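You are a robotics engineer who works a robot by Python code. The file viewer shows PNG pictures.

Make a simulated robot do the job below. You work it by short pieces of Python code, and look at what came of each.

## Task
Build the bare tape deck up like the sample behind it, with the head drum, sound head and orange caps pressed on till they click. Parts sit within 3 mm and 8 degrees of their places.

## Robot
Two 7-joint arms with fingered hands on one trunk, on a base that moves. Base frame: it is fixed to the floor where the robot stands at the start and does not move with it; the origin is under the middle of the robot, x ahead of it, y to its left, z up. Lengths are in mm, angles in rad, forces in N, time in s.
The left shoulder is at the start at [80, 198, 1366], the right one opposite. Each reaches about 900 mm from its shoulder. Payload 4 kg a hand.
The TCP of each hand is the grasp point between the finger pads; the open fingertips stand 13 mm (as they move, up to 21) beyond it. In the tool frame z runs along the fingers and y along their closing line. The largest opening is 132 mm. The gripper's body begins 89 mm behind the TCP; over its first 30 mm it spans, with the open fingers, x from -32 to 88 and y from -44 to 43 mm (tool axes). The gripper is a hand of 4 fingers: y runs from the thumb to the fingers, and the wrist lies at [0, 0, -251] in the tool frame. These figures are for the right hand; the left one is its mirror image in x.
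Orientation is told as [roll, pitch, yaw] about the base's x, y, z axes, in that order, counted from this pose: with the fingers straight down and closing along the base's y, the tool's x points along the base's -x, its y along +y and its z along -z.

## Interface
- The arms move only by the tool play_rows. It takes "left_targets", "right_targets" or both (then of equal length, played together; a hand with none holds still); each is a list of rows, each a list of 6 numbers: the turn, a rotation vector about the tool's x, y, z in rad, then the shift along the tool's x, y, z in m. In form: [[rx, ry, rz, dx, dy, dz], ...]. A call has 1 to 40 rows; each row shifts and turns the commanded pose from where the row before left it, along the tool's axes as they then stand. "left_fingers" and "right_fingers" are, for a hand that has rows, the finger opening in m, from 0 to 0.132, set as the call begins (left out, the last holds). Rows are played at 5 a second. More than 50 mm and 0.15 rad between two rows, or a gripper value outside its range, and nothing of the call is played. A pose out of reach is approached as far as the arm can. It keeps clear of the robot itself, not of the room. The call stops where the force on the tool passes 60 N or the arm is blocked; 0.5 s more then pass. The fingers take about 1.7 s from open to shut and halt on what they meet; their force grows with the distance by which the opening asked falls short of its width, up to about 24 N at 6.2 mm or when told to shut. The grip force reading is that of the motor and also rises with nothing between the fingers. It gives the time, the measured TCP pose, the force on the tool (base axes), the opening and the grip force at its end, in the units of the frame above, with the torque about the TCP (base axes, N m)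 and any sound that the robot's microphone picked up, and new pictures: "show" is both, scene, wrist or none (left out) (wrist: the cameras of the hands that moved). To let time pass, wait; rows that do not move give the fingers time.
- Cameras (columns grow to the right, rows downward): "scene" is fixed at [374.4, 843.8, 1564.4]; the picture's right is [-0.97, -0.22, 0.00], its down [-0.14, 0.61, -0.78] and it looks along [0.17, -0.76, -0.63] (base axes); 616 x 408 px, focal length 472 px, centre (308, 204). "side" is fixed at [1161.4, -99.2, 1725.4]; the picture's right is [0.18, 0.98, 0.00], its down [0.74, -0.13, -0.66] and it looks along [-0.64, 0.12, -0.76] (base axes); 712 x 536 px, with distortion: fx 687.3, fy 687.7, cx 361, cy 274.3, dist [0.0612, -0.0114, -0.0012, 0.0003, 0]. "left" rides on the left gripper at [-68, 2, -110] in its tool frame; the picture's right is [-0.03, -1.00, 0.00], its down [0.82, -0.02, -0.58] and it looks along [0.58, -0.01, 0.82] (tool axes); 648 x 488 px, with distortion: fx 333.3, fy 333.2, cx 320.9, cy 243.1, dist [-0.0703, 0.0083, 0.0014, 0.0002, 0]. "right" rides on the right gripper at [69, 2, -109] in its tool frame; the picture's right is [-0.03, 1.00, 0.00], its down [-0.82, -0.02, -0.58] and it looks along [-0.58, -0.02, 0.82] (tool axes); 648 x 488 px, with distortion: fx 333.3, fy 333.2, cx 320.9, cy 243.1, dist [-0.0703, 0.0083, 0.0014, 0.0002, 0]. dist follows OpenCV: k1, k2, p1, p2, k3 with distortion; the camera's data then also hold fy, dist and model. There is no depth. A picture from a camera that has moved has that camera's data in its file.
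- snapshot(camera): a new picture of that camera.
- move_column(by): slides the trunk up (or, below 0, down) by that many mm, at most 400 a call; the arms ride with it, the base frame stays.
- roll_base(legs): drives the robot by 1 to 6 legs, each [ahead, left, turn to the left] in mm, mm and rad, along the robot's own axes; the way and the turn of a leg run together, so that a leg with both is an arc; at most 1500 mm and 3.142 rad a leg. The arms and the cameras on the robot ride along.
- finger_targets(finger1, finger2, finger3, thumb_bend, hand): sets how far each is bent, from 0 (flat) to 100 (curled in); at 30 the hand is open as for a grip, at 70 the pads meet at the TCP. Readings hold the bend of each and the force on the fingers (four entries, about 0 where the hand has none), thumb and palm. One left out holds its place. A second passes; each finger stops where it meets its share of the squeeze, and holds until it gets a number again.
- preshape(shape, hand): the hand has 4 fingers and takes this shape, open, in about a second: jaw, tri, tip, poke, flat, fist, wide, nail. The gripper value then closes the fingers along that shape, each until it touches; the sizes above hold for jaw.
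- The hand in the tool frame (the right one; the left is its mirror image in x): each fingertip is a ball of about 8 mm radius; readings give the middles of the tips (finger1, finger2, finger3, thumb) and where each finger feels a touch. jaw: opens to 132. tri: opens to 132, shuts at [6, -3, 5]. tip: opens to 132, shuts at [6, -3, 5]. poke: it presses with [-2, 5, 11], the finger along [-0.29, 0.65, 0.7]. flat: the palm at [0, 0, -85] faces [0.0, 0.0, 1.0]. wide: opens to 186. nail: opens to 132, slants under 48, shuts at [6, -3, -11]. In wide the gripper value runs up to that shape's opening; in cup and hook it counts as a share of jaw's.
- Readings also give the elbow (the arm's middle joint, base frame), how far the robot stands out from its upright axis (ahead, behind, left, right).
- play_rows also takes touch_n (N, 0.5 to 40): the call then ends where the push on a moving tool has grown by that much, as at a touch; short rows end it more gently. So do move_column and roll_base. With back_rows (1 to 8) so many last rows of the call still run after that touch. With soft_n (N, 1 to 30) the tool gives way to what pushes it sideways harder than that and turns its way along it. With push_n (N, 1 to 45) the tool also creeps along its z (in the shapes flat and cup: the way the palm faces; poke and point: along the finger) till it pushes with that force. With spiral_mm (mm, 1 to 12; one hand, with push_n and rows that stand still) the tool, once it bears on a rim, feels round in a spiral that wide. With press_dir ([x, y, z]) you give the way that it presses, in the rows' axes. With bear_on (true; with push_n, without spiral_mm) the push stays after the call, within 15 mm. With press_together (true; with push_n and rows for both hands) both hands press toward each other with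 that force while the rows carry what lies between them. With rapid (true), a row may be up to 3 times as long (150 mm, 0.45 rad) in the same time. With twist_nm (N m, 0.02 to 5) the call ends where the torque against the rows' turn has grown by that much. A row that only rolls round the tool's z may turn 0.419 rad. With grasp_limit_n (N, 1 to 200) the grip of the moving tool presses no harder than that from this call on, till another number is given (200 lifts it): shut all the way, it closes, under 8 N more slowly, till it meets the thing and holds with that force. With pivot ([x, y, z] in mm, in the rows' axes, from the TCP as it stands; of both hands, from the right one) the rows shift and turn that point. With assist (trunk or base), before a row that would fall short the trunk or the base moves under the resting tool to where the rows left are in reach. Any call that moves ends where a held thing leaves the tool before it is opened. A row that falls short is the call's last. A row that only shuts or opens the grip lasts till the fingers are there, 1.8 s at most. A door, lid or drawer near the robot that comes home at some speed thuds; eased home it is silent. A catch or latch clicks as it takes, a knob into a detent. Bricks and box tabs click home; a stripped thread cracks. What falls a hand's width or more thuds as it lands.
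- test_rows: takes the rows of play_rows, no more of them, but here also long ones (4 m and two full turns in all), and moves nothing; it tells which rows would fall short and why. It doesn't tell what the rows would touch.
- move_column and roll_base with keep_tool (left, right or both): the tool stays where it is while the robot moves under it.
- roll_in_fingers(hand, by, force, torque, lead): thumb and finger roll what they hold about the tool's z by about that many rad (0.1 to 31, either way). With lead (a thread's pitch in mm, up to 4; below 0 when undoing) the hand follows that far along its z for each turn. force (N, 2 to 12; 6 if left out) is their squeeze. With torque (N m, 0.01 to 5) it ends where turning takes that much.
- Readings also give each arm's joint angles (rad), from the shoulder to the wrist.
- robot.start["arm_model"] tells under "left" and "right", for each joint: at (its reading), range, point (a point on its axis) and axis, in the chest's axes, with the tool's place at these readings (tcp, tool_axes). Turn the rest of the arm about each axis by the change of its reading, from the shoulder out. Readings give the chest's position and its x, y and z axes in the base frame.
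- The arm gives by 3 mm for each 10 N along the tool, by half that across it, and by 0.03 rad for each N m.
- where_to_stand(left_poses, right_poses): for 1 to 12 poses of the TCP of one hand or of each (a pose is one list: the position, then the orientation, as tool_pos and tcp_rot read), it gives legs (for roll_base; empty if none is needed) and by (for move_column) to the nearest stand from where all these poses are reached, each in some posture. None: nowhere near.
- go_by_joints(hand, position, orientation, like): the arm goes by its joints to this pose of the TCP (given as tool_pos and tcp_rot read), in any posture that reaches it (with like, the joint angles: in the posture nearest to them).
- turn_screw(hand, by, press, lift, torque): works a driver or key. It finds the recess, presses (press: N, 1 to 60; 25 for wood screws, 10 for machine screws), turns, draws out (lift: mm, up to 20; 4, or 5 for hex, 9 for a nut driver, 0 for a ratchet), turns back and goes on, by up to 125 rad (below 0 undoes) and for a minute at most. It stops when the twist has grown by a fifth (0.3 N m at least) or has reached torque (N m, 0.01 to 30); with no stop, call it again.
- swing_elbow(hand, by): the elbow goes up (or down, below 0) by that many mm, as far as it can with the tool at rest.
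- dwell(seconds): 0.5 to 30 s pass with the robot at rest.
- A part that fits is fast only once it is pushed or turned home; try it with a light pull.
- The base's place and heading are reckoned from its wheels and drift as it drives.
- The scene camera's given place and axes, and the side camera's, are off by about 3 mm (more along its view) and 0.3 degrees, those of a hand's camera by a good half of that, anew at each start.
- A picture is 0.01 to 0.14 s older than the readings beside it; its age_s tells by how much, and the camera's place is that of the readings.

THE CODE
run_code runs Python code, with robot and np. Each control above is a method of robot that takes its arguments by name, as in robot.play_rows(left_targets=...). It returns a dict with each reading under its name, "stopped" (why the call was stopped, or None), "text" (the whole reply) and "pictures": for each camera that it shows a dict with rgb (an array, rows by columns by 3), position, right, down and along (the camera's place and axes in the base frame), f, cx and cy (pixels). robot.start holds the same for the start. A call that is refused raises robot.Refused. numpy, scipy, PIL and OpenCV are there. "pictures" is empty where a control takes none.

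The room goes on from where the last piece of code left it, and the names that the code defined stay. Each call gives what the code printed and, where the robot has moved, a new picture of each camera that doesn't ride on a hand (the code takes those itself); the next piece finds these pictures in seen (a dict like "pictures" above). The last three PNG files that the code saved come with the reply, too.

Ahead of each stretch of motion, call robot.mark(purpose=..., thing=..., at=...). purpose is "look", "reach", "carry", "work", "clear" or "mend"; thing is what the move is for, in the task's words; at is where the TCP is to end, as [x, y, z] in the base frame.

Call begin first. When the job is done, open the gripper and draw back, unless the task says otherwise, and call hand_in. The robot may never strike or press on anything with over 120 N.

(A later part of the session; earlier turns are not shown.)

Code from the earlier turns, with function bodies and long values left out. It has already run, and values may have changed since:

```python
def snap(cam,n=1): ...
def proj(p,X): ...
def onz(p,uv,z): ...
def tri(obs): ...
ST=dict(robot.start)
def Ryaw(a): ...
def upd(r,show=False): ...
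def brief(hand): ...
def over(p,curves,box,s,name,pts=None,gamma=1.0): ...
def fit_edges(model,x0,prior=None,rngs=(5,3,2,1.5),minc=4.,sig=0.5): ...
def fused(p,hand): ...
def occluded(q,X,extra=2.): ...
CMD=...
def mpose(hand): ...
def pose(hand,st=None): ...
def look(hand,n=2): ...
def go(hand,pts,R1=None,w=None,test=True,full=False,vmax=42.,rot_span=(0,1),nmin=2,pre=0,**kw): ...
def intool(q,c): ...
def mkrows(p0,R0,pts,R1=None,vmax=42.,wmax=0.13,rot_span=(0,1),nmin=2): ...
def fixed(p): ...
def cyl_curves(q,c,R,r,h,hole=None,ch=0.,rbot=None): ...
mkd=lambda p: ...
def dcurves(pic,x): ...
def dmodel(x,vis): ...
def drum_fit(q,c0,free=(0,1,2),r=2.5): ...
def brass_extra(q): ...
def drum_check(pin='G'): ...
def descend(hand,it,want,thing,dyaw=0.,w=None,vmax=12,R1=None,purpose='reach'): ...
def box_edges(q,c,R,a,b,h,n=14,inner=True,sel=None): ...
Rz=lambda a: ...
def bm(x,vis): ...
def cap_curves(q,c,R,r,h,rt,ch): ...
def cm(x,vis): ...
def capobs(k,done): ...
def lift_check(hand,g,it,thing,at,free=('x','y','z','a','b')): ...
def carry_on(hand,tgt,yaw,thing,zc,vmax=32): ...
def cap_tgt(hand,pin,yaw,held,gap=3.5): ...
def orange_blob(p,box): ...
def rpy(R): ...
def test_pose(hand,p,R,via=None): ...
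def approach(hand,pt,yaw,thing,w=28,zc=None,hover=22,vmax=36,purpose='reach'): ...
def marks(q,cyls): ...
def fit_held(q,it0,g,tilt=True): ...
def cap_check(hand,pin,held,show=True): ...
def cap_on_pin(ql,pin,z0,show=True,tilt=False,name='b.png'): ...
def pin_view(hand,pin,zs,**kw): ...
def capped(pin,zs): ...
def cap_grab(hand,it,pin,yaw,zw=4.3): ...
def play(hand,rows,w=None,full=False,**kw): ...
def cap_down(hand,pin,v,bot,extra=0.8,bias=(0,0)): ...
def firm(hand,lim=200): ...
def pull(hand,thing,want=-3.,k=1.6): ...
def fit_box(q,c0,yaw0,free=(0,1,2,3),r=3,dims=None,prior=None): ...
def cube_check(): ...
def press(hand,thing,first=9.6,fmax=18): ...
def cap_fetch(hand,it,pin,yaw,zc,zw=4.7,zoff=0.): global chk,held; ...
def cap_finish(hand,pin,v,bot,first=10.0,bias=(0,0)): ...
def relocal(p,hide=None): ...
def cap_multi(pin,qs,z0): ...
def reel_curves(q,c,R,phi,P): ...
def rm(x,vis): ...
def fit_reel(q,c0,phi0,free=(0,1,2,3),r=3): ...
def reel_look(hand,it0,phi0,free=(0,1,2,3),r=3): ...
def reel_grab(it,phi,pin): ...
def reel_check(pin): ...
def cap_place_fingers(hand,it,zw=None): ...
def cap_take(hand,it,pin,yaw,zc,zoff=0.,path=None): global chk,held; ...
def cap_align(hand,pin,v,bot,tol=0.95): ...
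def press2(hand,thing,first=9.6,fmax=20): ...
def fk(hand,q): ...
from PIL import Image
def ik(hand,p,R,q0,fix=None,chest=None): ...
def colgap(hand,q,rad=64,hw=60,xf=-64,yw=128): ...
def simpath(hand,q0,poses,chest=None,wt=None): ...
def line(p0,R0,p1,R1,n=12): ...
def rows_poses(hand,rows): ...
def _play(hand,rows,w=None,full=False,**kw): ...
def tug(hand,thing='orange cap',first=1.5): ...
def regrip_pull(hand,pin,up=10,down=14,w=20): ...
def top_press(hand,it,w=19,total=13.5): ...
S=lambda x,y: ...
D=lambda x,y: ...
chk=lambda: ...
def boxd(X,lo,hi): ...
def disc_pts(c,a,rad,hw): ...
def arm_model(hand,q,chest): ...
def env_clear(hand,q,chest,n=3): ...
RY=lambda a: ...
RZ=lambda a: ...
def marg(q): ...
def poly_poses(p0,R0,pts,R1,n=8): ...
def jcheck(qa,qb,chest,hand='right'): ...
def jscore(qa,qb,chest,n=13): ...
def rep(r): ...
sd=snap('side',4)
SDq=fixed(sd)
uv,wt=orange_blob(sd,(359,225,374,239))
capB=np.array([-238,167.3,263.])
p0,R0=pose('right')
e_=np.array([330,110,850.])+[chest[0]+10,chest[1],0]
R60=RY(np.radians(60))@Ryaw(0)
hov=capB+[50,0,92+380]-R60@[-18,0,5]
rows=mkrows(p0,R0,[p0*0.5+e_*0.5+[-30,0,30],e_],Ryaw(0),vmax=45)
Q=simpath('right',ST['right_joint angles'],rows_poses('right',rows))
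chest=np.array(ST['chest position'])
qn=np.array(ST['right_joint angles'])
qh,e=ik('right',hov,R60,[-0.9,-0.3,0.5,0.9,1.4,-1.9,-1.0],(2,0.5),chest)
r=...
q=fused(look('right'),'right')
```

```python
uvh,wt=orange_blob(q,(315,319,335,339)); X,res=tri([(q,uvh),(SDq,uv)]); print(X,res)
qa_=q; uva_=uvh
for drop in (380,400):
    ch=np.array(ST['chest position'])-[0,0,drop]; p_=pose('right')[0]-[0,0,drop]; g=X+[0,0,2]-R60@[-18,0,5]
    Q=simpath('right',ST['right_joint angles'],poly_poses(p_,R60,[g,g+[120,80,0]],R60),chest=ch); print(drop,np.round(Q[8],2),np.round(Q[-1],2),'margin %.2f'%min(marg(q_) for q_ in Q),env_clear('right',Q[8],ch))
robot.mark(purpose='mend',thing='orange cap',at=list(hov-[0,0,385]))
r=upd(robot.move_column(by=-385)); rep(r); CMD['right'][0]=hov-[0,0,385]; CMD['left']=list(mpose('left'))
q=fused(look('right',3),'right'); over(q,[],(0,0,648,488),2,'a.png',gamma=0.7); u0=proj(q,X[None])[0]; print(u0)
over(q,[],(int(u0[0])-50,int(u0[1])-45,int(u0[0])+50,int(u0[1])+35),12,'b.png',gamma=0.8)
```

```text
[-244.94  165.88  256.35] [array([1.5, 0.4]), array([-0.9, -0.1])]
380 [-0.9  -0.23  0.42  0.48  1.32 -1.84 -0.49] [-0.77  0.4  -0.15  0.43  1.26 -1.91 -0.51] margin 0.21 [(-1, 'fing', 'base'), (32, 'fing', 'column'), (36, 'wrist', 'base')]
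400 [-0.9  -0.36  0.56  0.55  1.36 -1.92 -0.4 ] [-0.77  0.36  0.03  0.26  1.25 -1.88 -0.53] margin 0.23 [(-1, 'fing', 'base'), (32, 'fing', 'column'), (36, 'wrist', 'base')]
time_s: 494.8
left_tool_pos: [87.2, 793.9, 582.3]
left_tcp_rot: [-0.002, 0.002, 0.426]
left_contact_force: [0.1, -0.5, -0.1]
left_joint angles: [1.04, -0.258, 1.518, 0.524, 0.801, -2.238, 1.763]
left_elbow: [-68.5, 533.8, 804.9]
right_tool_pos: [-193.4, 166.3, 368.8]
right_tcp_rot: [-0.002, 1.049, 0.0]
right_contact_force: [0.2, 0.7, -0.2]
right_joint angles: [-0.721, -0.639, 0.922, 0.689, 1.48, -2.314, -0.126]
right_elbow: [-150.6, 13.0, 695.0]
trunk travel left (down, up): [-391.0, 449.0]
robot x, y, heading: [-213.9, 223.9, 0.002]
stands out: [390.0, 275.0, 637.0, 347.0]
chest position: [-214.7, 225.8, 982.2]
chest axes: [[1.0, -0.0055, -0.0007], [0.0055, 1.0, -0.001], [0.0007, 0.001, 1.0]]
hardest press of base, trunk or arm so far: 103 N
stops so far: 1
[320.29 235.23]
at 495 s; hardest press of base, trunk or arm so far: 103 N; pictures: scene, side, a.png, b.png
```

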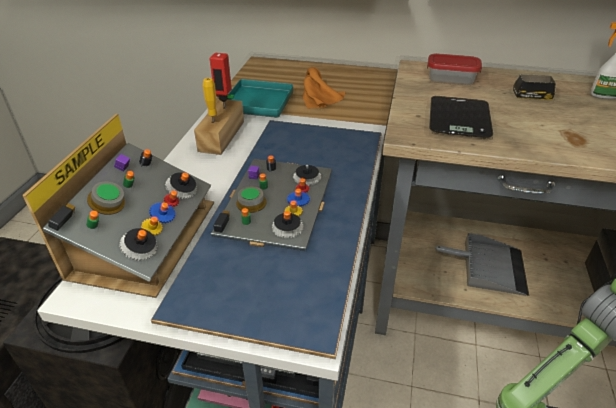

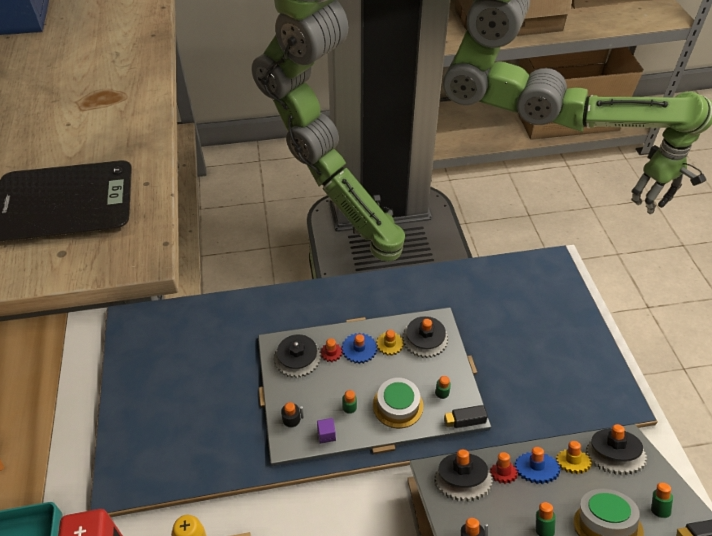

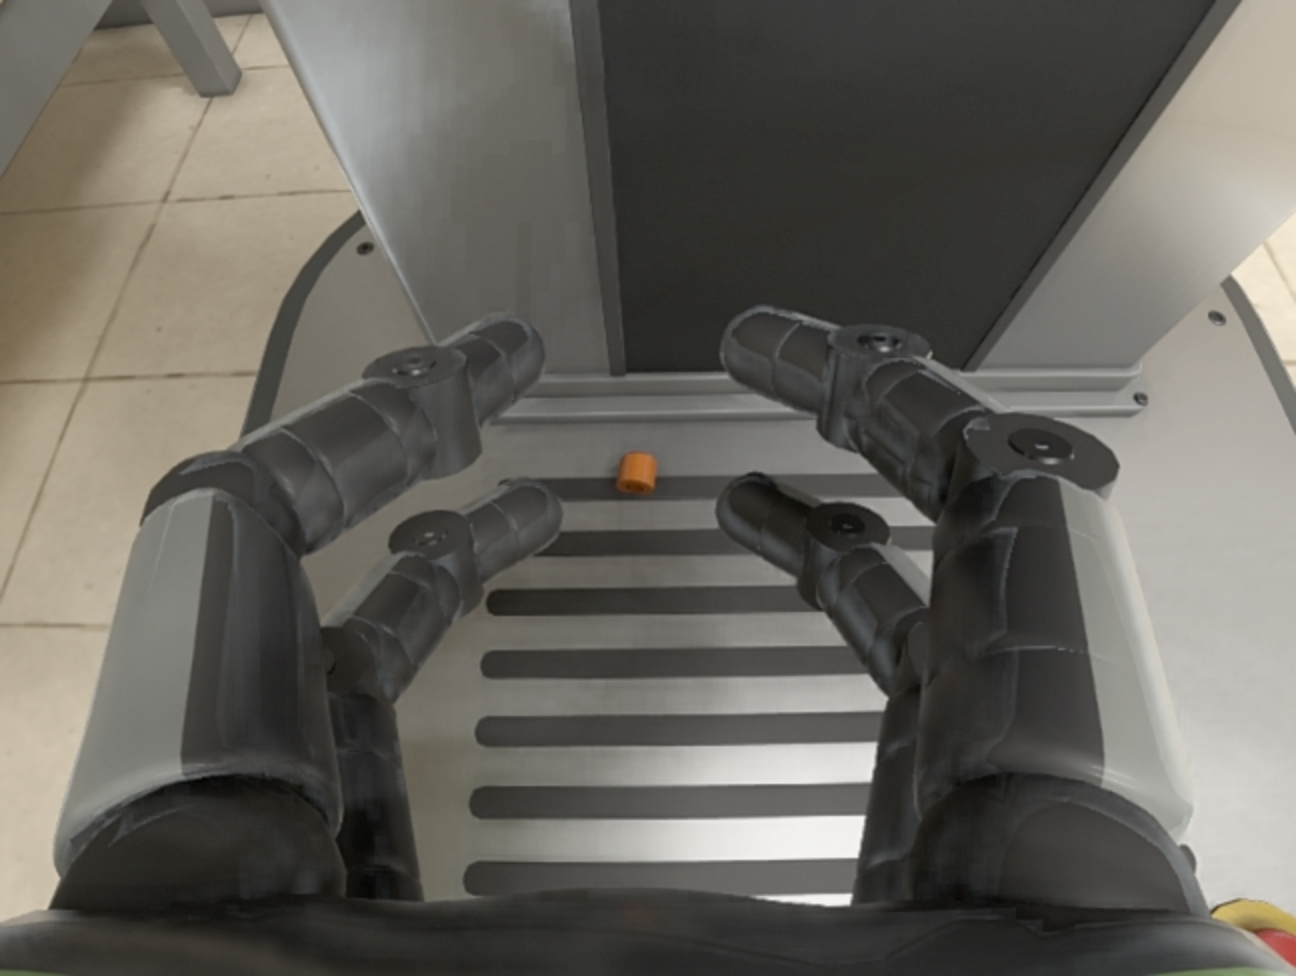

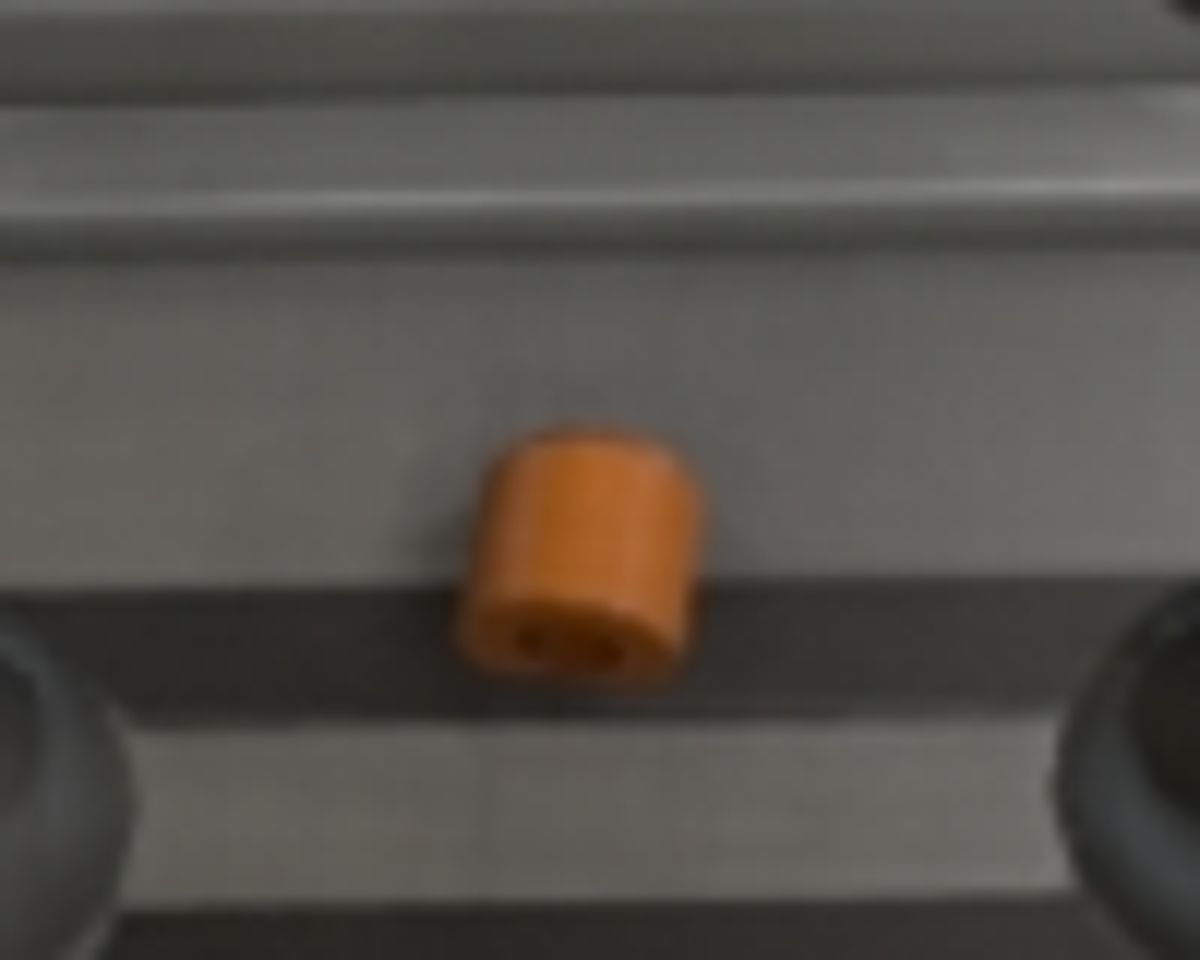

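```python
uvb,wt=orange_blob(q,(305,222,335,252)); X2,res=tri([(q,uvb),(qa_,uva_)]); print(X2,res); X3,res=tri([(q,uvb),(qa_,uva_),(SDq,uv)]); print(X3,res)
zb=X2[2]-7
print('flange front',onz(q,np.array([320,211.]),zb),'column foot',onz(q,np.array([320,187.]),zb+15),'estop',onz(q,np.array([634,472.]),zb+15),onz(qa_,np.array([432,430.]),zb+5),'led',onz(qa_,np.array([285,434.]),zb))
```

```text
[-245.77  164.13  255.8 ] [array([-1.2,  0.1]), array([ 0.5, -0. ])]
[-245.    165.6   256.64] [array([0.7, 0.4]), array([1.3, 0.3]), array([-1. , -0.1])]
flange front [[-270.59  165.77  248.8 ]] column foot [[-283.7  166.3  263.8]] estop [[-84.75 346.1  263.8 ]] [[-76.52 336.73 253.8 ]] led [[-74.18  95.23 248.8 ]]
at 495 s; hardest press of base, trunk or arm so far: 103 N; pictures: none, as the robot has not moved
```

```python
def lie_R(az,el=0.):
    a=np.array([np.cos(az)*np.cos(el),np.sin(az)*np.cos(el),np.sin(el)]); y=np.cross([0,0,1.],a); y/=np.linalg.norm(y); return np.c_[np.cross(y,a),y,a]
def lie_curves(q,c,az,el=0.,r=7.03):
    # c: middle of the cap's wall; the axis points out of the hole
    R=lie_R(az,el); vis=(q['position']-c)@R[:,2]>5.75
    if vis: return cyl_curves(q,c+R[:,2]*5.75,R,r,11.5,None,0)
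    R2=R@np.diag([1.,-1,-1]); return cyl_curves(q,c-R[:,2]*5.75,R2,r,11.5,None,0)
def lie_fit(q,c0,az0,zsig=50.,el=False,name='b.png',rngs=(3,2,1.5),el0=0.):
    c0=np.array(c0,float)
    x,pts,st=fit_edges(lambda x,vis:[(q,proj(q,X),~occluded(q,X,0.7) if vis else None) for X in lie_curves(q,x[:3],x[3],x[4])],np.r_[c0,az0,el0],
        prior=lambda x:np.repeat(np.r_[(x[2]-c0[2])/zsig,(x[4]-el0)/(0.3 if el else 0.003)]/4,16),rngs=rngs,minc=2)
    u=proj(q,x[None,:3])[0].astype(int); over(q,lie_curves(q,x[:3],x[3],x[4]),(u[0]-60,u[1]-50,u[0]+60,u[1]+45),10,name,gamma=0.7,pts=np.vstack([a[1] for a in pts]))
    print('cap',x[:3],'az %.1f el %.1f'%tuple(np.degrees(x[3:5])),st,'in tool',intool(q,x[:3])); return x
xc=lie_fit(q,onz(q,uvb,256)[0],np.radians(-7))
xc=lie_fit(q,onz(q,uvb,256)[0],np.radians(-7),zsig=1.0)
for th in (50,55,60,65):
    R=RZ(xc[3])@RY(np.radians(th))@Ryaw(0)
    for dz in (2,8,20):
        g=xc[:3]+[0,0,dz]-R@[-18,0,5]; print(th,dz,test_pose('right',g,R,via=[(g+[15,0,35],R)])[:330])
```

```text
cap [-246.6   164.2   249.34] az -8.3 el -0.0 (99, 0.1676240953881478) in tool [-77.21  -2.64 106.06]
cap [-244.08  164.31  254.52] az -8.2 el -0.0 (99, 0.19156988228091634) in tool [-73.98  -2.54 101.29]
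50 2 right hand would fall short: row 2 (row 2: the arm would meet the robot's body; short by 13.0 mm and 0.0 rad; no clear posture reaches the last pose from here; it does with the base 212.0 mm ahead and 212.0 to the left; with assist the robot looks for a place from which the rows are in reach)
50 8 right hand would fall short: row 2 (row 2: the arm would meet the robot's body; short by 12.0 mm and 0.0 rad; no clear posture reaches the last pose from here; it does with the base 212.0 mm ahead and 212.0 to the left; with assist the robot looks for a place from which the rows are in reach)
50 20 right hand would fall short: row 2 (row 2: the arm would meet the robot's body; short by 12.0 mm and 0.0 rad; no clear posture reaches the last pose from here; it does with the base 0.0 mm ahead and 100.0 to the left; with assist the robot looks for a place from which the rows are in reach)
55 2 right hand would fall short: row 2 (row 2: the arm would meet the robot's body; short by 7.0 mm and 0.0 rad; no clear posture reaches the last pose from here; it does with the base 212.0 mm ahead and 212.0 to the left; with assist the robot looks for a place from which the rows are in reach)
55 8 right hand would fall short: row 2 (row 2: the arm would meet the robot's body; short by 6.0 mm and 0.0 rad; no clear posture reaches the last pose from here; it does with the base 212.0 mm ahead and 212.0 to the left; with assist the robot looks for a place from which the rows are in reach)
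55 20 right hand would fall short: row 2 (row 2: the arm would meet the robot's body; short by 6.0 mm and 0.0 rad; no clear posture reaches the last pose from here; it does with the base 0.0 mm ahead and 100.0 to the left; with assist the robot looks for a place from which the rows are in reach)
60 2 right hand would fall short: row 2 (row 2: the arm would meet the robot's body; short by 7.0 mm and 0.0 rad; no clear posture reaches the last pose from here; it does with the base 212.0 mm ahead and 212.0 to the left; with assist the robot looks for a place from which the rows are in reach)
60 8 every row is in reach
60 20 every row is in reach
65 2 right hand would fall short: row 2 (row 2: the arm would meet the robot's body; short by 6.0 mm and 0.0 rad; no clear posture reaches the last pose from here; it does with the base 212.0 mm ahead and 212.0 to the left and the trunk moved by -150.0; with assist the robot looks for a place from which the rows are in reach)
65 8 every row is in reach
65 20 every row is in reach
at 495 s; hardest press of base, trunk or arm so far: 103 N; pictures: scene, side, b.png
```

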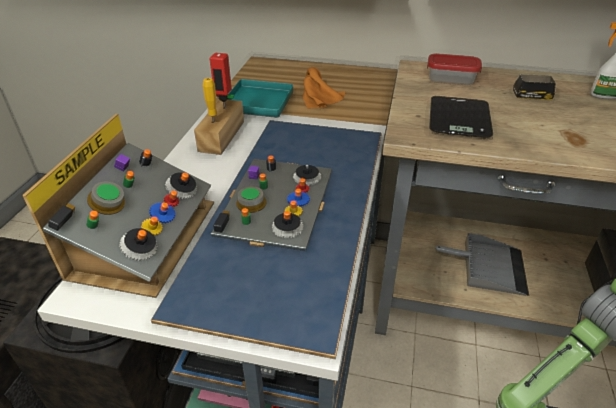

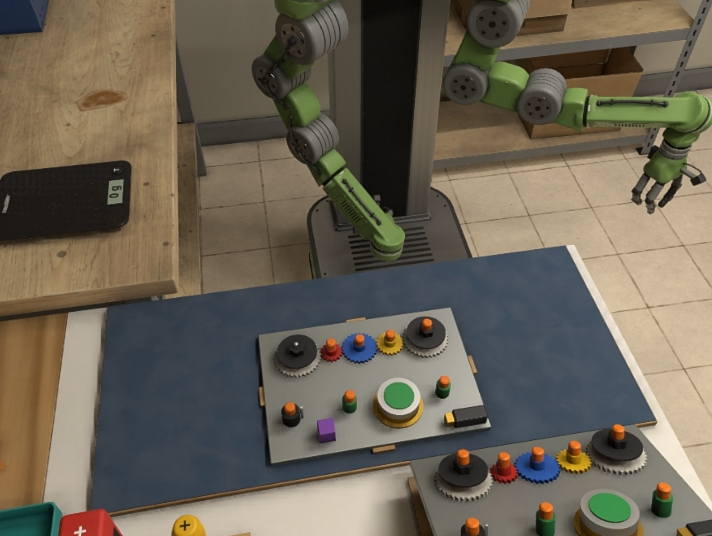

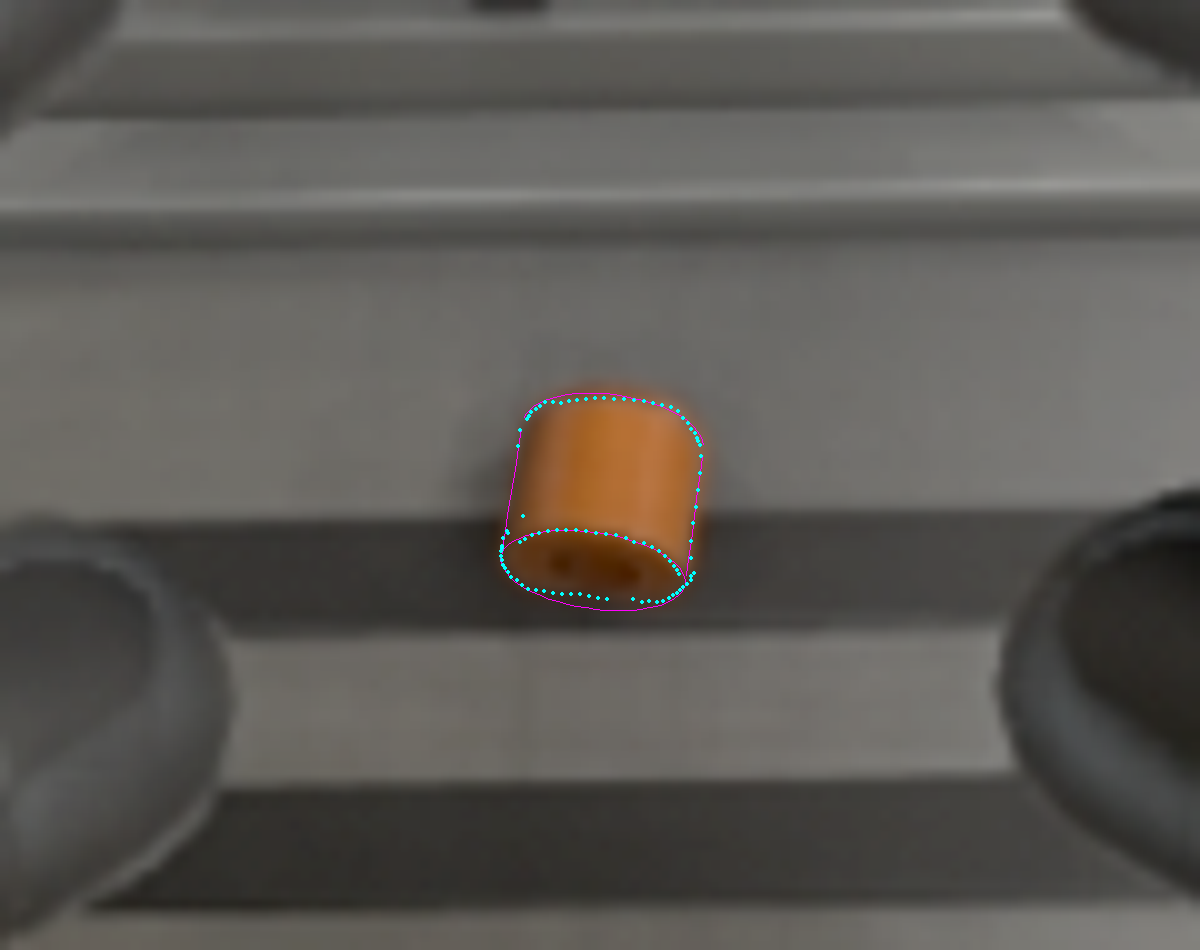

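```python
import re
def short(hand,p,R,via):
    tx=test_pose(hand,p,R,via); m=re.findall(r'row (\d+): ([^;]*); short by ([\d.]+) mm and ([\d.]+)',tx)
    return (0.,'') if not m else (float(m[-1][2]),m[-1][0]+' '+m[-1][1][-22:]+' '+m[-1][3])
c=np.array([-150,185,255.])
for th in (-20,0,15,30,45,60,70,80,90):
    R=RY(np.radians(th))@Ryaw(0); o=[]
    for dz in (-25,-10):
        g=c+[0,0,dz]-R@[-18,0,5]; s=short('right',g,R,[(g+[0,0,90],R)]); o.append('%5.1f %s'%(c[2]+dz+s[0],s[1]))
    print(th,o)
print(ST['right_fingertips'])
```

```text
-20 ['242.0 1 (1 is at the shoulder) 0.314', '254.0 1 (1 is at the shoulder) 0.314']
0 ["264.0 2  meet the robot's body 0.0", "265.0 2  meet the robot's body 0.0"]
15 ["265.0 2  meet the robot's body 0.0", "265.0 2  meet the robot's body 0.0"]
30 ["265.0 2  meet the robot's body 0.0", "266.0 2  meet the robot's body 0.0"]
45 ["264.0 2  meet the robot's body 0.0", "265.0 2  meet the robot's body 0.0"]
60 ["264.0 2  meet the robot's body 0.0", "264.0 2  meet the robot's body 0.0"]
70 ['288.0 2 the arm is stretched 0.0', '288.0 2 the arm is stretched 0.0']
80 ['237.0 1 the arm is stretched 0.052', '336.0 2 the arm is stretched 0.0']
90 ['251.0 1 the arm is stretched 0.192', '260.0 1 the arm is stretched 0.14']
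[[17.8, 24.1, 4.5], [-18.0, 24.2, 5.4], [-18.9, -24.0, 5.2], [17.9, -23.2, 4.9]]
at 495 s; hardest press of base, trunk or arm so far: 103 N; pictures: scene, side
```

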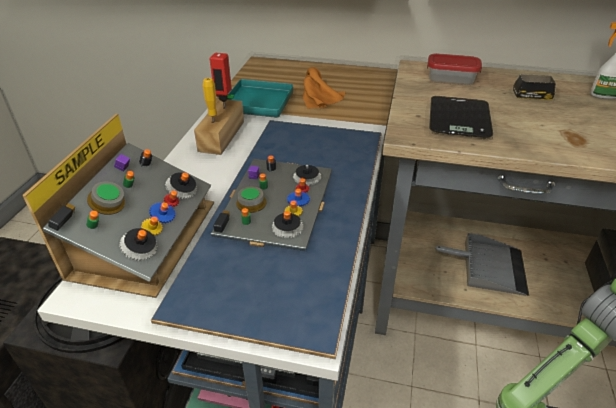

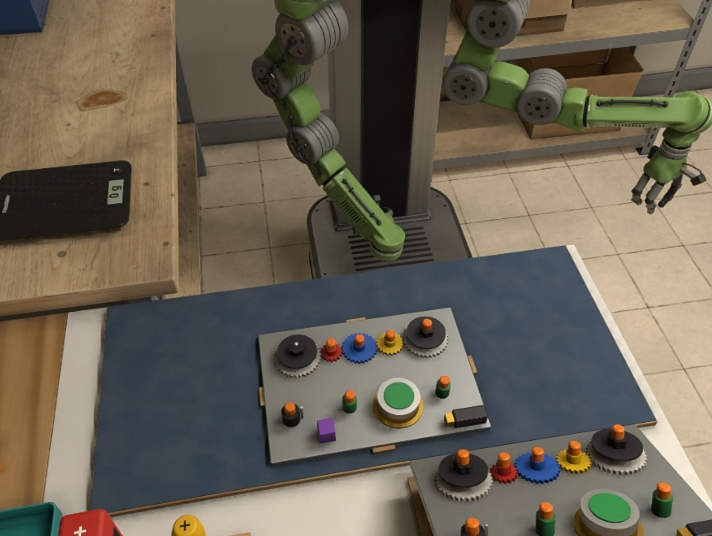

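```python
def Rtilt(psi,th): return RZ(np.radians(psi))@RY(np.radians(th))@Ryaw(0)
def chain(p0,R0,wps,n=8):
    out=[(np.array(p0,float),R0)]
    for p,R in wps: out+=line(out[-1][0],out[-1][1],p,R,n+1)[1:]
    return out
PIN=np.array([-18,0,5.])
tcpf=lambda c,R:np.array(c,float)-R@PIN
c0=np.array([-244.3,164.3,265.])
for extra in (0,40,70):
    ch=np.array(ST['chest position'])-[0,0,extra]; p_=pose('right')[0]-[0,0,extra]
    for P,dpsi in (([-165,150,265.],0),([-160,150,265.],-25)):
        P=np.array(P); R1=Rtilt(-8,61); R2=Rtilt(-8+dpsi,61); R3=Rtilt(82+dpsi,55)
        W_=[(tcpf(c0+[10,0,20],R1),R1),(tcpf(c0,R1),R1),(tcpf(P,R2),R2),(tcpf(P+[0,0,30],R2),R2),(tcpf(P+[0,0,30],R3),R3),(tcpf(P,R3),R3)]
        PP=chain(p_,R60,W_); Q=simpath('right',ST['right_joint angles'],PP,chest=ch)
        err=max(np.linalg.norm(fk('right',q_)[2]+ch-p[0]) for q_,p in zip(Q,PP[1:]))
        print(extra,dpsi,'err %.0f margin %.2f'%(err,min(marg(q_) for q_ in Q)),np.round(Q[15],2),np.round(Q[23],2),np.round(Q[-1],2),min([x for q_ in Q for x in env_clear('right',q_,ch,6) if x[1]!='fing']))
```

```text
0 0 err 1 margin 0.29 [-0.8  -0.41  0.5   0.6   1.37 -1.85 -0.45] [-0.47 -0.21  0.43  0.48  1.21 -2.05 -0.51] [-1.58  0.28  0.08  0.38  0.83 -2.1  -0.76] (41, 'wrist', 'base')
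0 -25 err 1 margin 0.38 [-0.8  -0.41  0.5   0.6   1.37 -1.85 -0.45] [-0.04 -0.39  0.5   0.58  1.2  -2.03 -0.52] [-1.29  0.13  0.23  0.42  0.97 -2.11 -0.64] (12, 'j3', 'column')
40 0 err 1 margin 0.27 [-0.8  -0.62  0.72  0.72  1.43 -1.97 -0.3 ] [-0.47 -0.45  0.69  0.59  1.33 -2.23 -0.33] [-1.58 -0.04  0.46  0.53  1.06 -2.44 -0.51] (41, 'wrist', 'base')
40 -25 err 1 margin 0.34 [-0.8  -0.62  0.72  0.72  1.43 -1.97 -0.3 ] [-0.04 -0.61  0.73  0.69  1.31 -2.19 -0.36] [-1.29 -0.14  0.55  0.53  1.15 -2.39 -0.42] (12, 'j3', 'column')
70 0 err 1 margin 0.10 [-0.8  -0.76  0.85  0.79  1.48 -2.05 -0.21] [-0.47 -0.59  0.86  0.65  1.42 -2.35 -0.21] [-1.58 -0.19  0.65  0.58  1.23 -2.64 -0.33] (41, 'wrist', 'base')
70 -25 err 1 margin 0.19 [-0.8  -0.76  0.85  0.79  1.48 -2.05 -0.21] [-0.04 -0.74  0.87  0.76  1.38 -2.3  -0.26] [-1.29 -0.28  0.74  0.57  1.29 -2.56 -0.27] (12, 'j3', 'column')
at 495 s; hardest press of base, trunk or arm so far: 103 N; pictures: none, as the robot has not moved
```

```python
R1=Rtilt(-8,61); tg=tcpf(c0+[6,0,20],R1)
robot.mark(purpose='mend',thing='orange cap',at=list(tcpf(c0,R1)))
p0=pose('right')[0]
r=go('right',[p0*0.35+tg*0.65+[0,0,4],tg],R1,w=26,vmax=20,rot_span=(0,0.8)); print(ST['right_joint angles'],ST['right_fingertips'])
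q=fused(look('right',3),'right'); qb_=q
xc=lie_fit(q,[-244.3,164.3,254.5],np.radians(-8),rngs=(5,3,2,1.5))
over(q,[],(0,0,648,488),2,'a.png',gamma=0.7)
```

```text
right pos [-241.9, 165.7, 303.7] rot [0.001, 1.066, -0.14] F [0.0, -0.1, 1.2] w 26.2 gf 0.1 stopped: None
  >> right joints allow a turn about the tool's z of: [3.491, -2.793] | hardest press of base, trunk or arm so far: 103 N | stops so far: 1
  cmd [-242.61  164.91  303.17] reading-cmd [0.71 0.79 0.53]
[-0.771, -0.503, 0.611, 0.644, 1.388, -1.932, -0.377] [[17.8, 21.0, 4.2], [-18.7, 21.5, 5.0], [-18.5, -20.8, 4.4], [18.6, -21.0, 5.4]]
cap [-243.33  164.91  256.09] az -9.5 el -0.1 (101, 0.34483720219977754) in tool [-41.15  -1.71  24.49]
at 497 s; hardest press of base, trunk or arm so far: 103 N; pictures: scene, side, b.png, a.png
```

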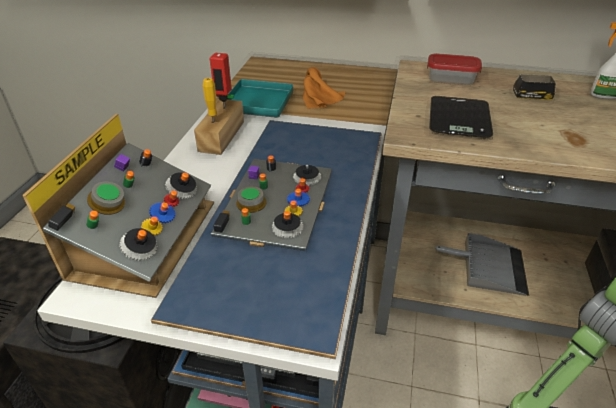

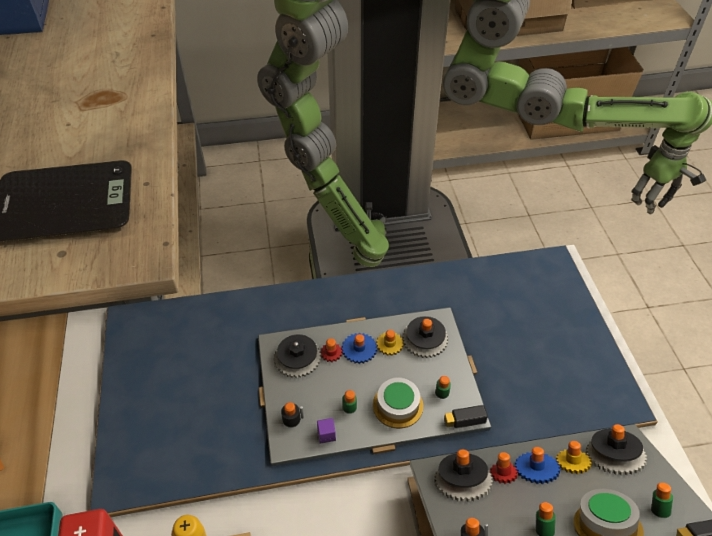

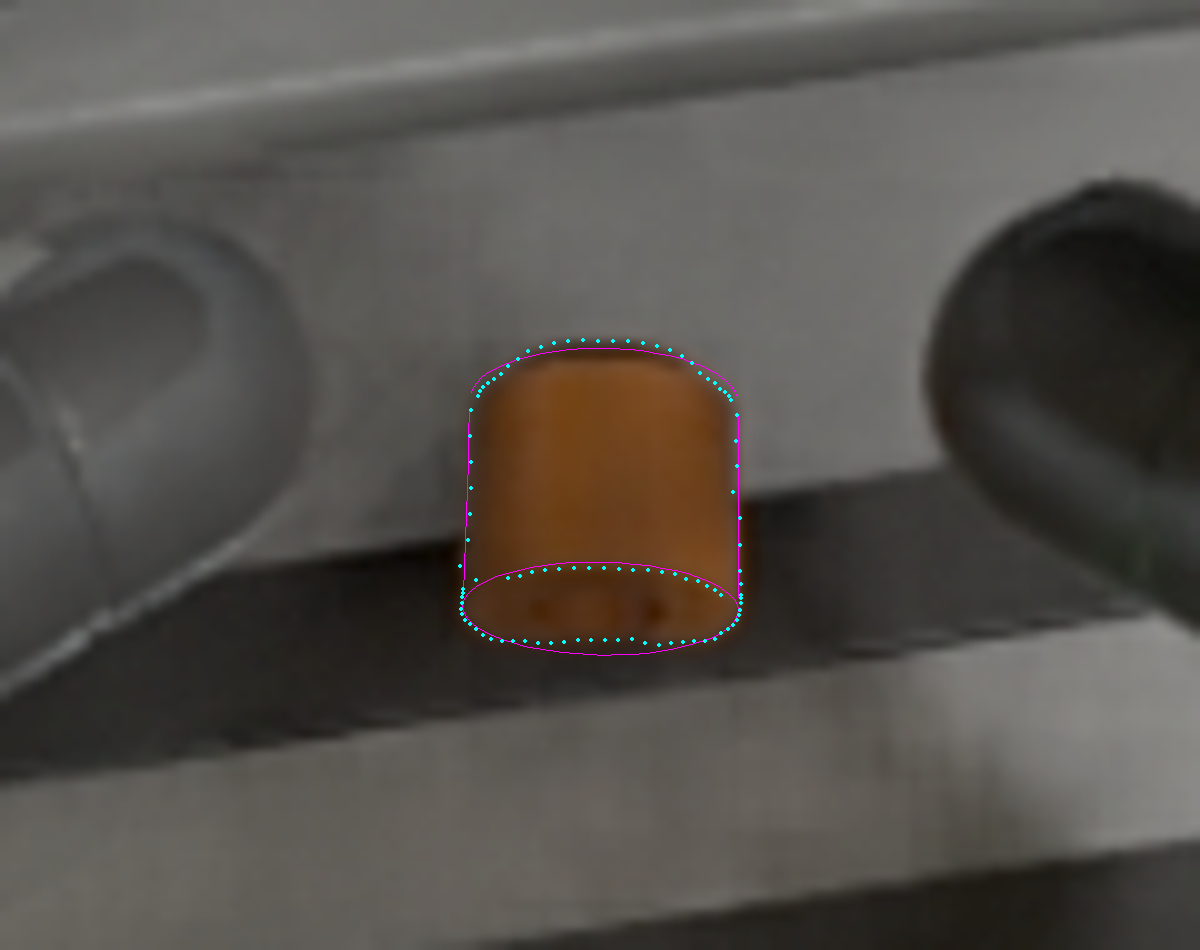

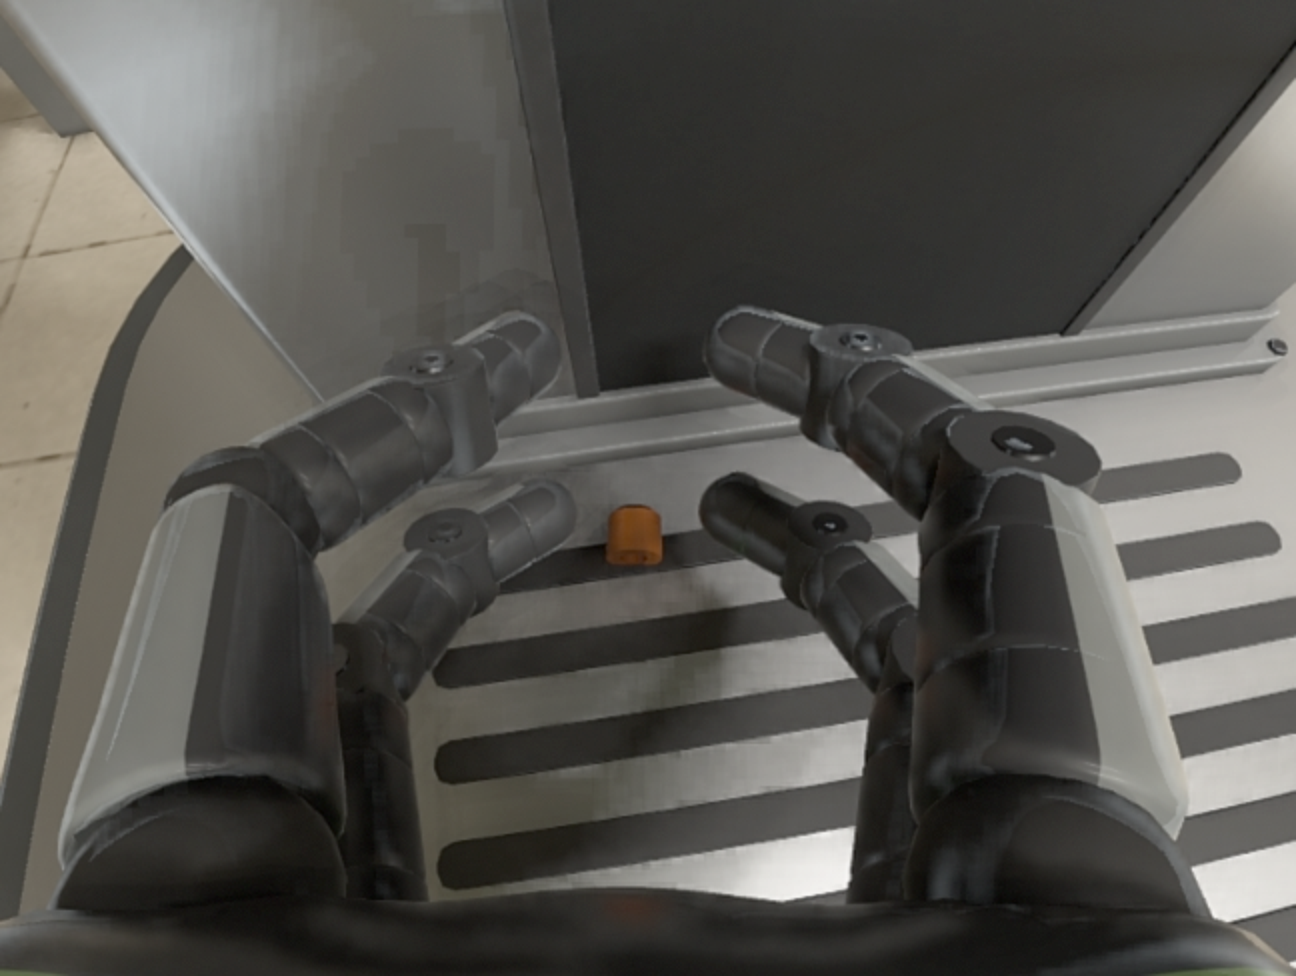

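```python
it=intool(q,xc[:3]); p0,R0=pose('right')
d=R0@(it-PIN)+[0,0,9.6]; print(d,p0+d+R0@PIN)
r=go('right',[p0+d*[0.9,0.9,0.55],p0+d],vmax=8)
q=fused(look('right',3),'right')
xc=lie_fit(q,xc[:3],xc[3],rngs=(4,3,2,1.5)); it=intool(q,xc[:3]); print('cap - pinch (base axes)',q['tR']@(it-PIN),ST['right_finger forces'])
```

```text
[ -6.    -0.89 -20.1 ] [-244.3   163.41  264.9 ]
right pos [-248.6, 164.3, 282.0] rot [0.0, 1.068, -0.139] F [-0.1, 1.3, 0.0] w 26.2 gf 0.1 stopped: None
  >> right joints allow a turn about the tool's z of: [0.0, 0.0] | hardest press of base, trunk or arm so far: 103 N | stops so far: 1
  cmd [-248.61  164.02  283.07] reading-cmd [ 0.01  0.28 -1.07]
cap [-245.16  163.64  251.21] az -9.4 el -0.1 (97, 0.18756879741203017) in tool [-28.85   0.4   12.39]
cap - pinch (base axes) [ -1.18   0.56 -13.07] [0.0, 0.0, 0.0, 0.0, 0.0, 0.0]
at 499 s; hardest press of base, trunk or arm so far: 103 N; pictures: scene, side, b.png
```

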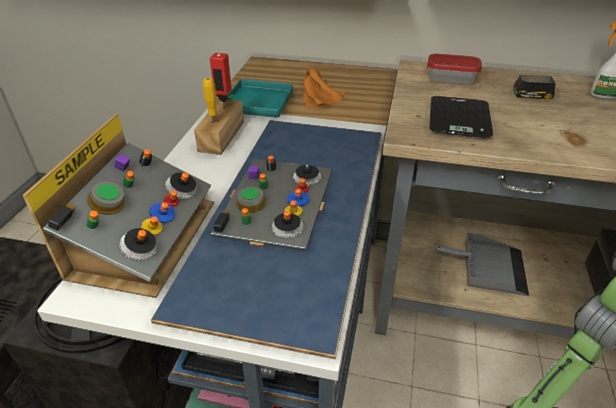

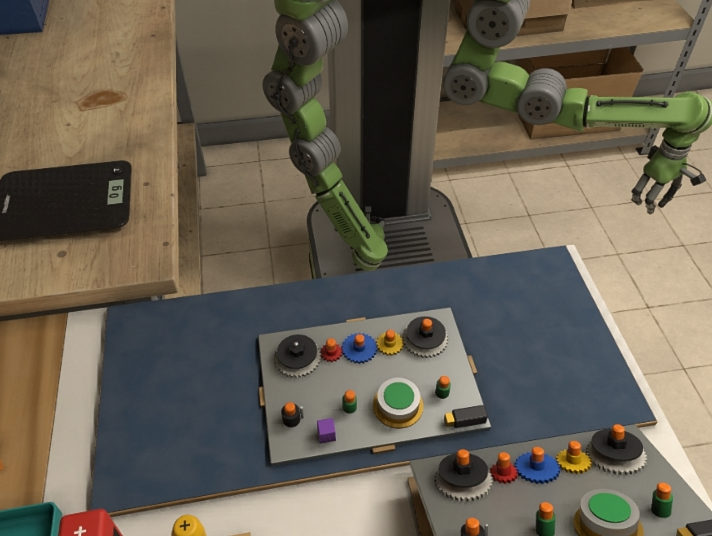

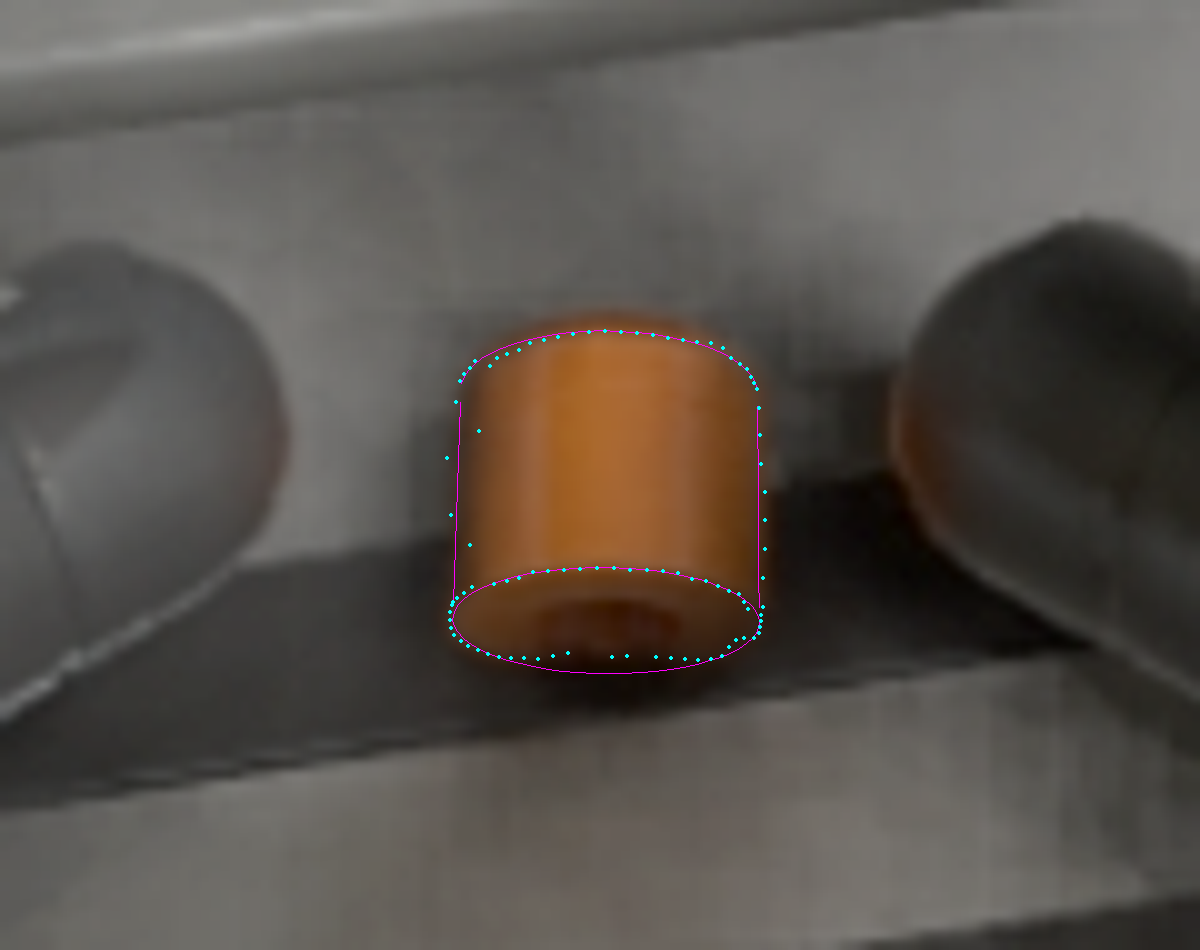

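```python
def trunk(by,**kw):
    z0=ST['chest position'][2]; r=upd(robot.move_column(by=float(by),**kw)); dz=ST['chest position'][2]-z0
    brief('right'); print('  trunk moved',round(dz,1),[l for l in r['text'].split('\n') if not l.startswith(('left_','right_','time_s','trunk','robot x','stands','chest','hardest','stops'))],ST['right_finger forces'])
    CMD['right'][0]=CMD['right'][0]+[0,0,by if not r['stopped'] else dz]; CMD['left']=list(mpose('left')); return r
r=trunk(-8,touch_n=2)
q=fused(look('right',3),'right')
xc=lie_fit(q,xc[:3],xc[3],rngs=(4,3,2,1.5)); it=intool(q,xc[:3]); print('cap - pinch (base axes)',q['tR']@(it-PIN))
```

```text
right pos [-247.8, 166.3, 280.3] rot [0.001, 1.067, -0.139] F [-0.5, 0.7, -0.7] w 26.2 gf 0.0 stopped: None
  trunk moved -1.3 ["right hand out of reach, approached as far as the arm can: row 1 (row 1: the arm would meet the robot's body; short by 5.0 mm and 0.0 rad)"] [0.0, 0.0, 0.1, 0.0, 0.1, 0.0]
cap [-244.76  164.33  252.65] az -9.8 el -0.0 (101, 0.20395596547832975) in tool [-25.83  -0.1   10.65]
cap - pinch (base axes) [-1.16  0.06 -9.58]
at 499 s; hardest press of base, trunk or arm so far: 103 N; pictures: scene, side, b.png
```

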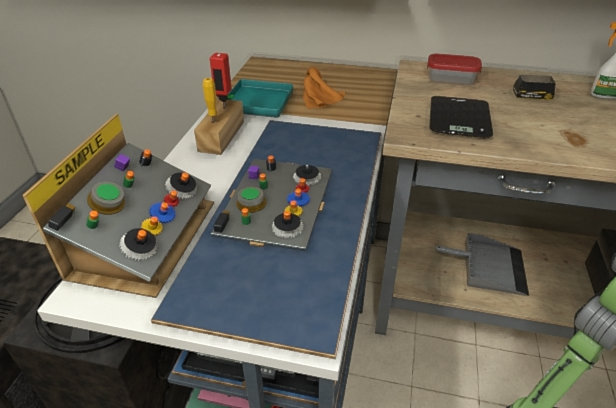

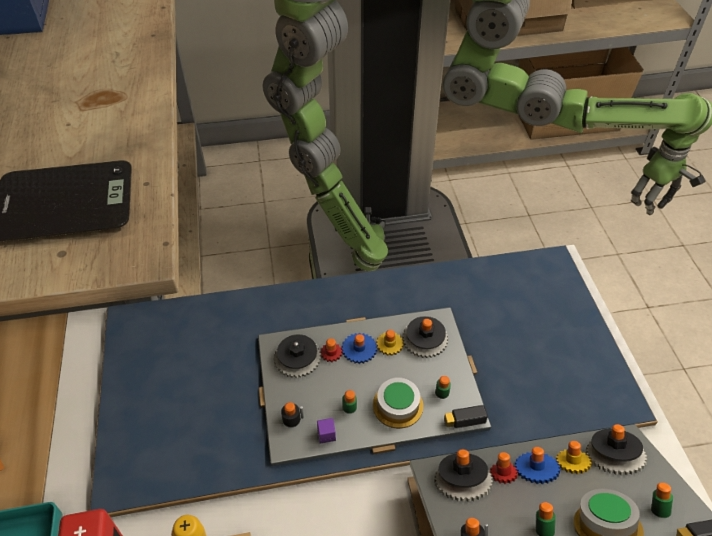

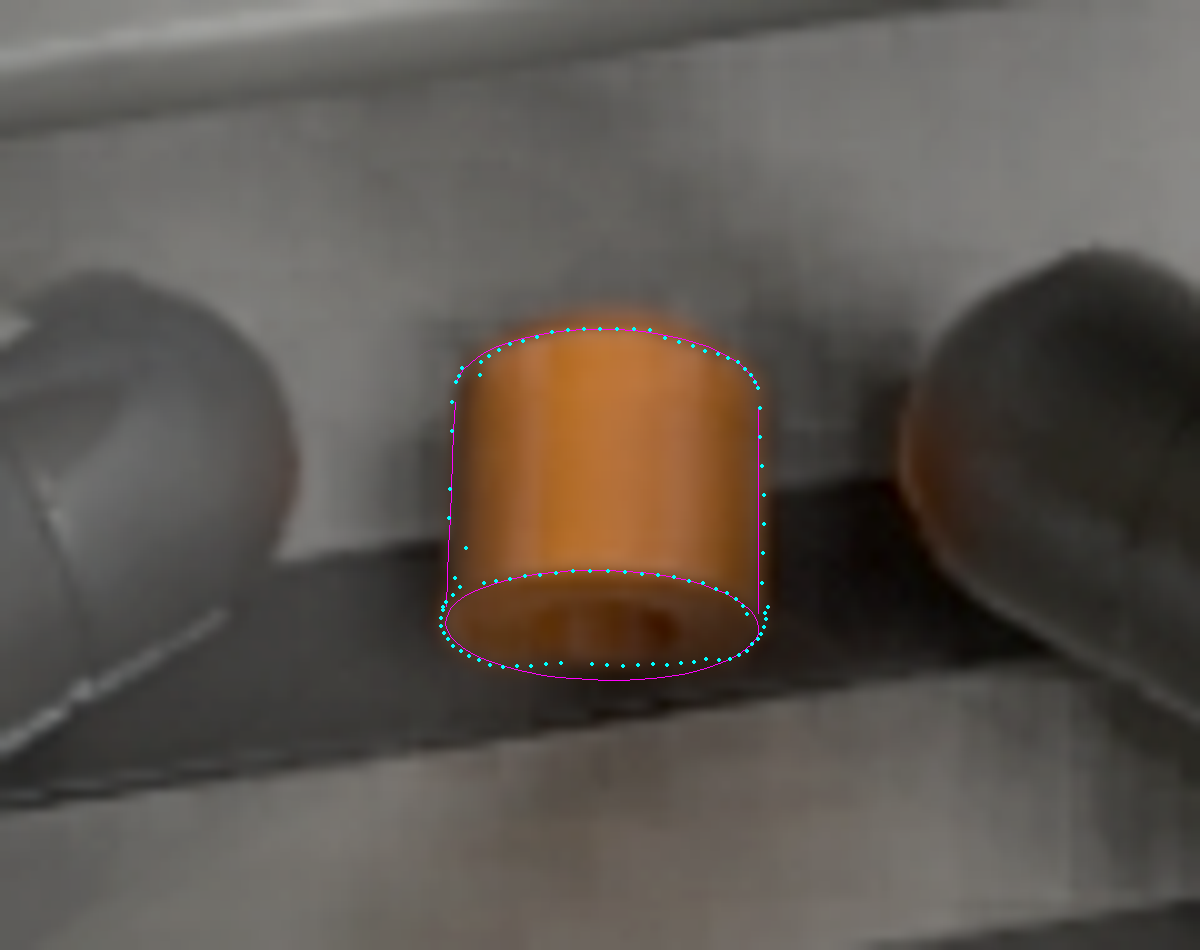

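```python
CMD['right']=[np.array([-248.6,164.4,280.2]),R1.copy()]
p0,R0=pose('right')
for d in ([0,0,0],[0,0,-3],[0,0,-6],[0,0,-8],[-3,0.4,0],[-6,0.8,0],[-9,1.2,0],[-12,1.7,0],[40,-6,0],[80,-12,0],[80,-12,-6]):
    print(d,test_pose('right',p0+d,R0)[:130])
print(robot.test_rows(right_targets=[[0,0,0,0,0,0]])['text'])
```

```text
[0, 0, 0] every row is in reach
[0, 0, -3] every row is in reach
[0, 0, -6] right hand would fall short: row 1 (row 1: the arm would meet the robot's body; short by 6.0 mm and 0.0 rad; no clear posture reac
[0, 0, -8] right hand would fall short: row 1 (row 1: the arm would meet the robot's body; short by 8.0 mm and 0.0 rad; no clear posture reac
[-3, 0.4, 0] every row is in reach
[-6, 0.8, 0] right hand would fall short: row 1 (row 1: the arm would meet the robot's body; short by 3.0 mm and 0.0 rad; no clear posture reac
[-9, 1.2, 0] right hand would fall short: row 1 (row 1: the arm would meet the robot's body; short by 6.0 mm and 0.0 rad; no clear posture reac
[-12, 1.7, 0] right hand would fall short: row 1 (row 1: the arm would meet the robot's body; short by 9.0 mm and 0.0 rad; no clear posture reac
[40, -6, 0] every row is in reach
[80, -12, 0] every row is in reach
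[80, -12, -6] right hand would fall short: row 1 (row 1: the arm would meet the robot's body; short by 71.0 mm and 0.0 rad; no clear posture rea
every row is in reach
right fingertips at the last pose, as now bent (base frame): [[-258.0, 187.0, 293.0], [-241.0, 184.0, 262.0], [-247.0, 143.0, 262.0], [-264.0, 145.0, 293.0]]
at 499 s; hardest press of base, trunk or arm so far: 103 N; pictures: scene, side
```

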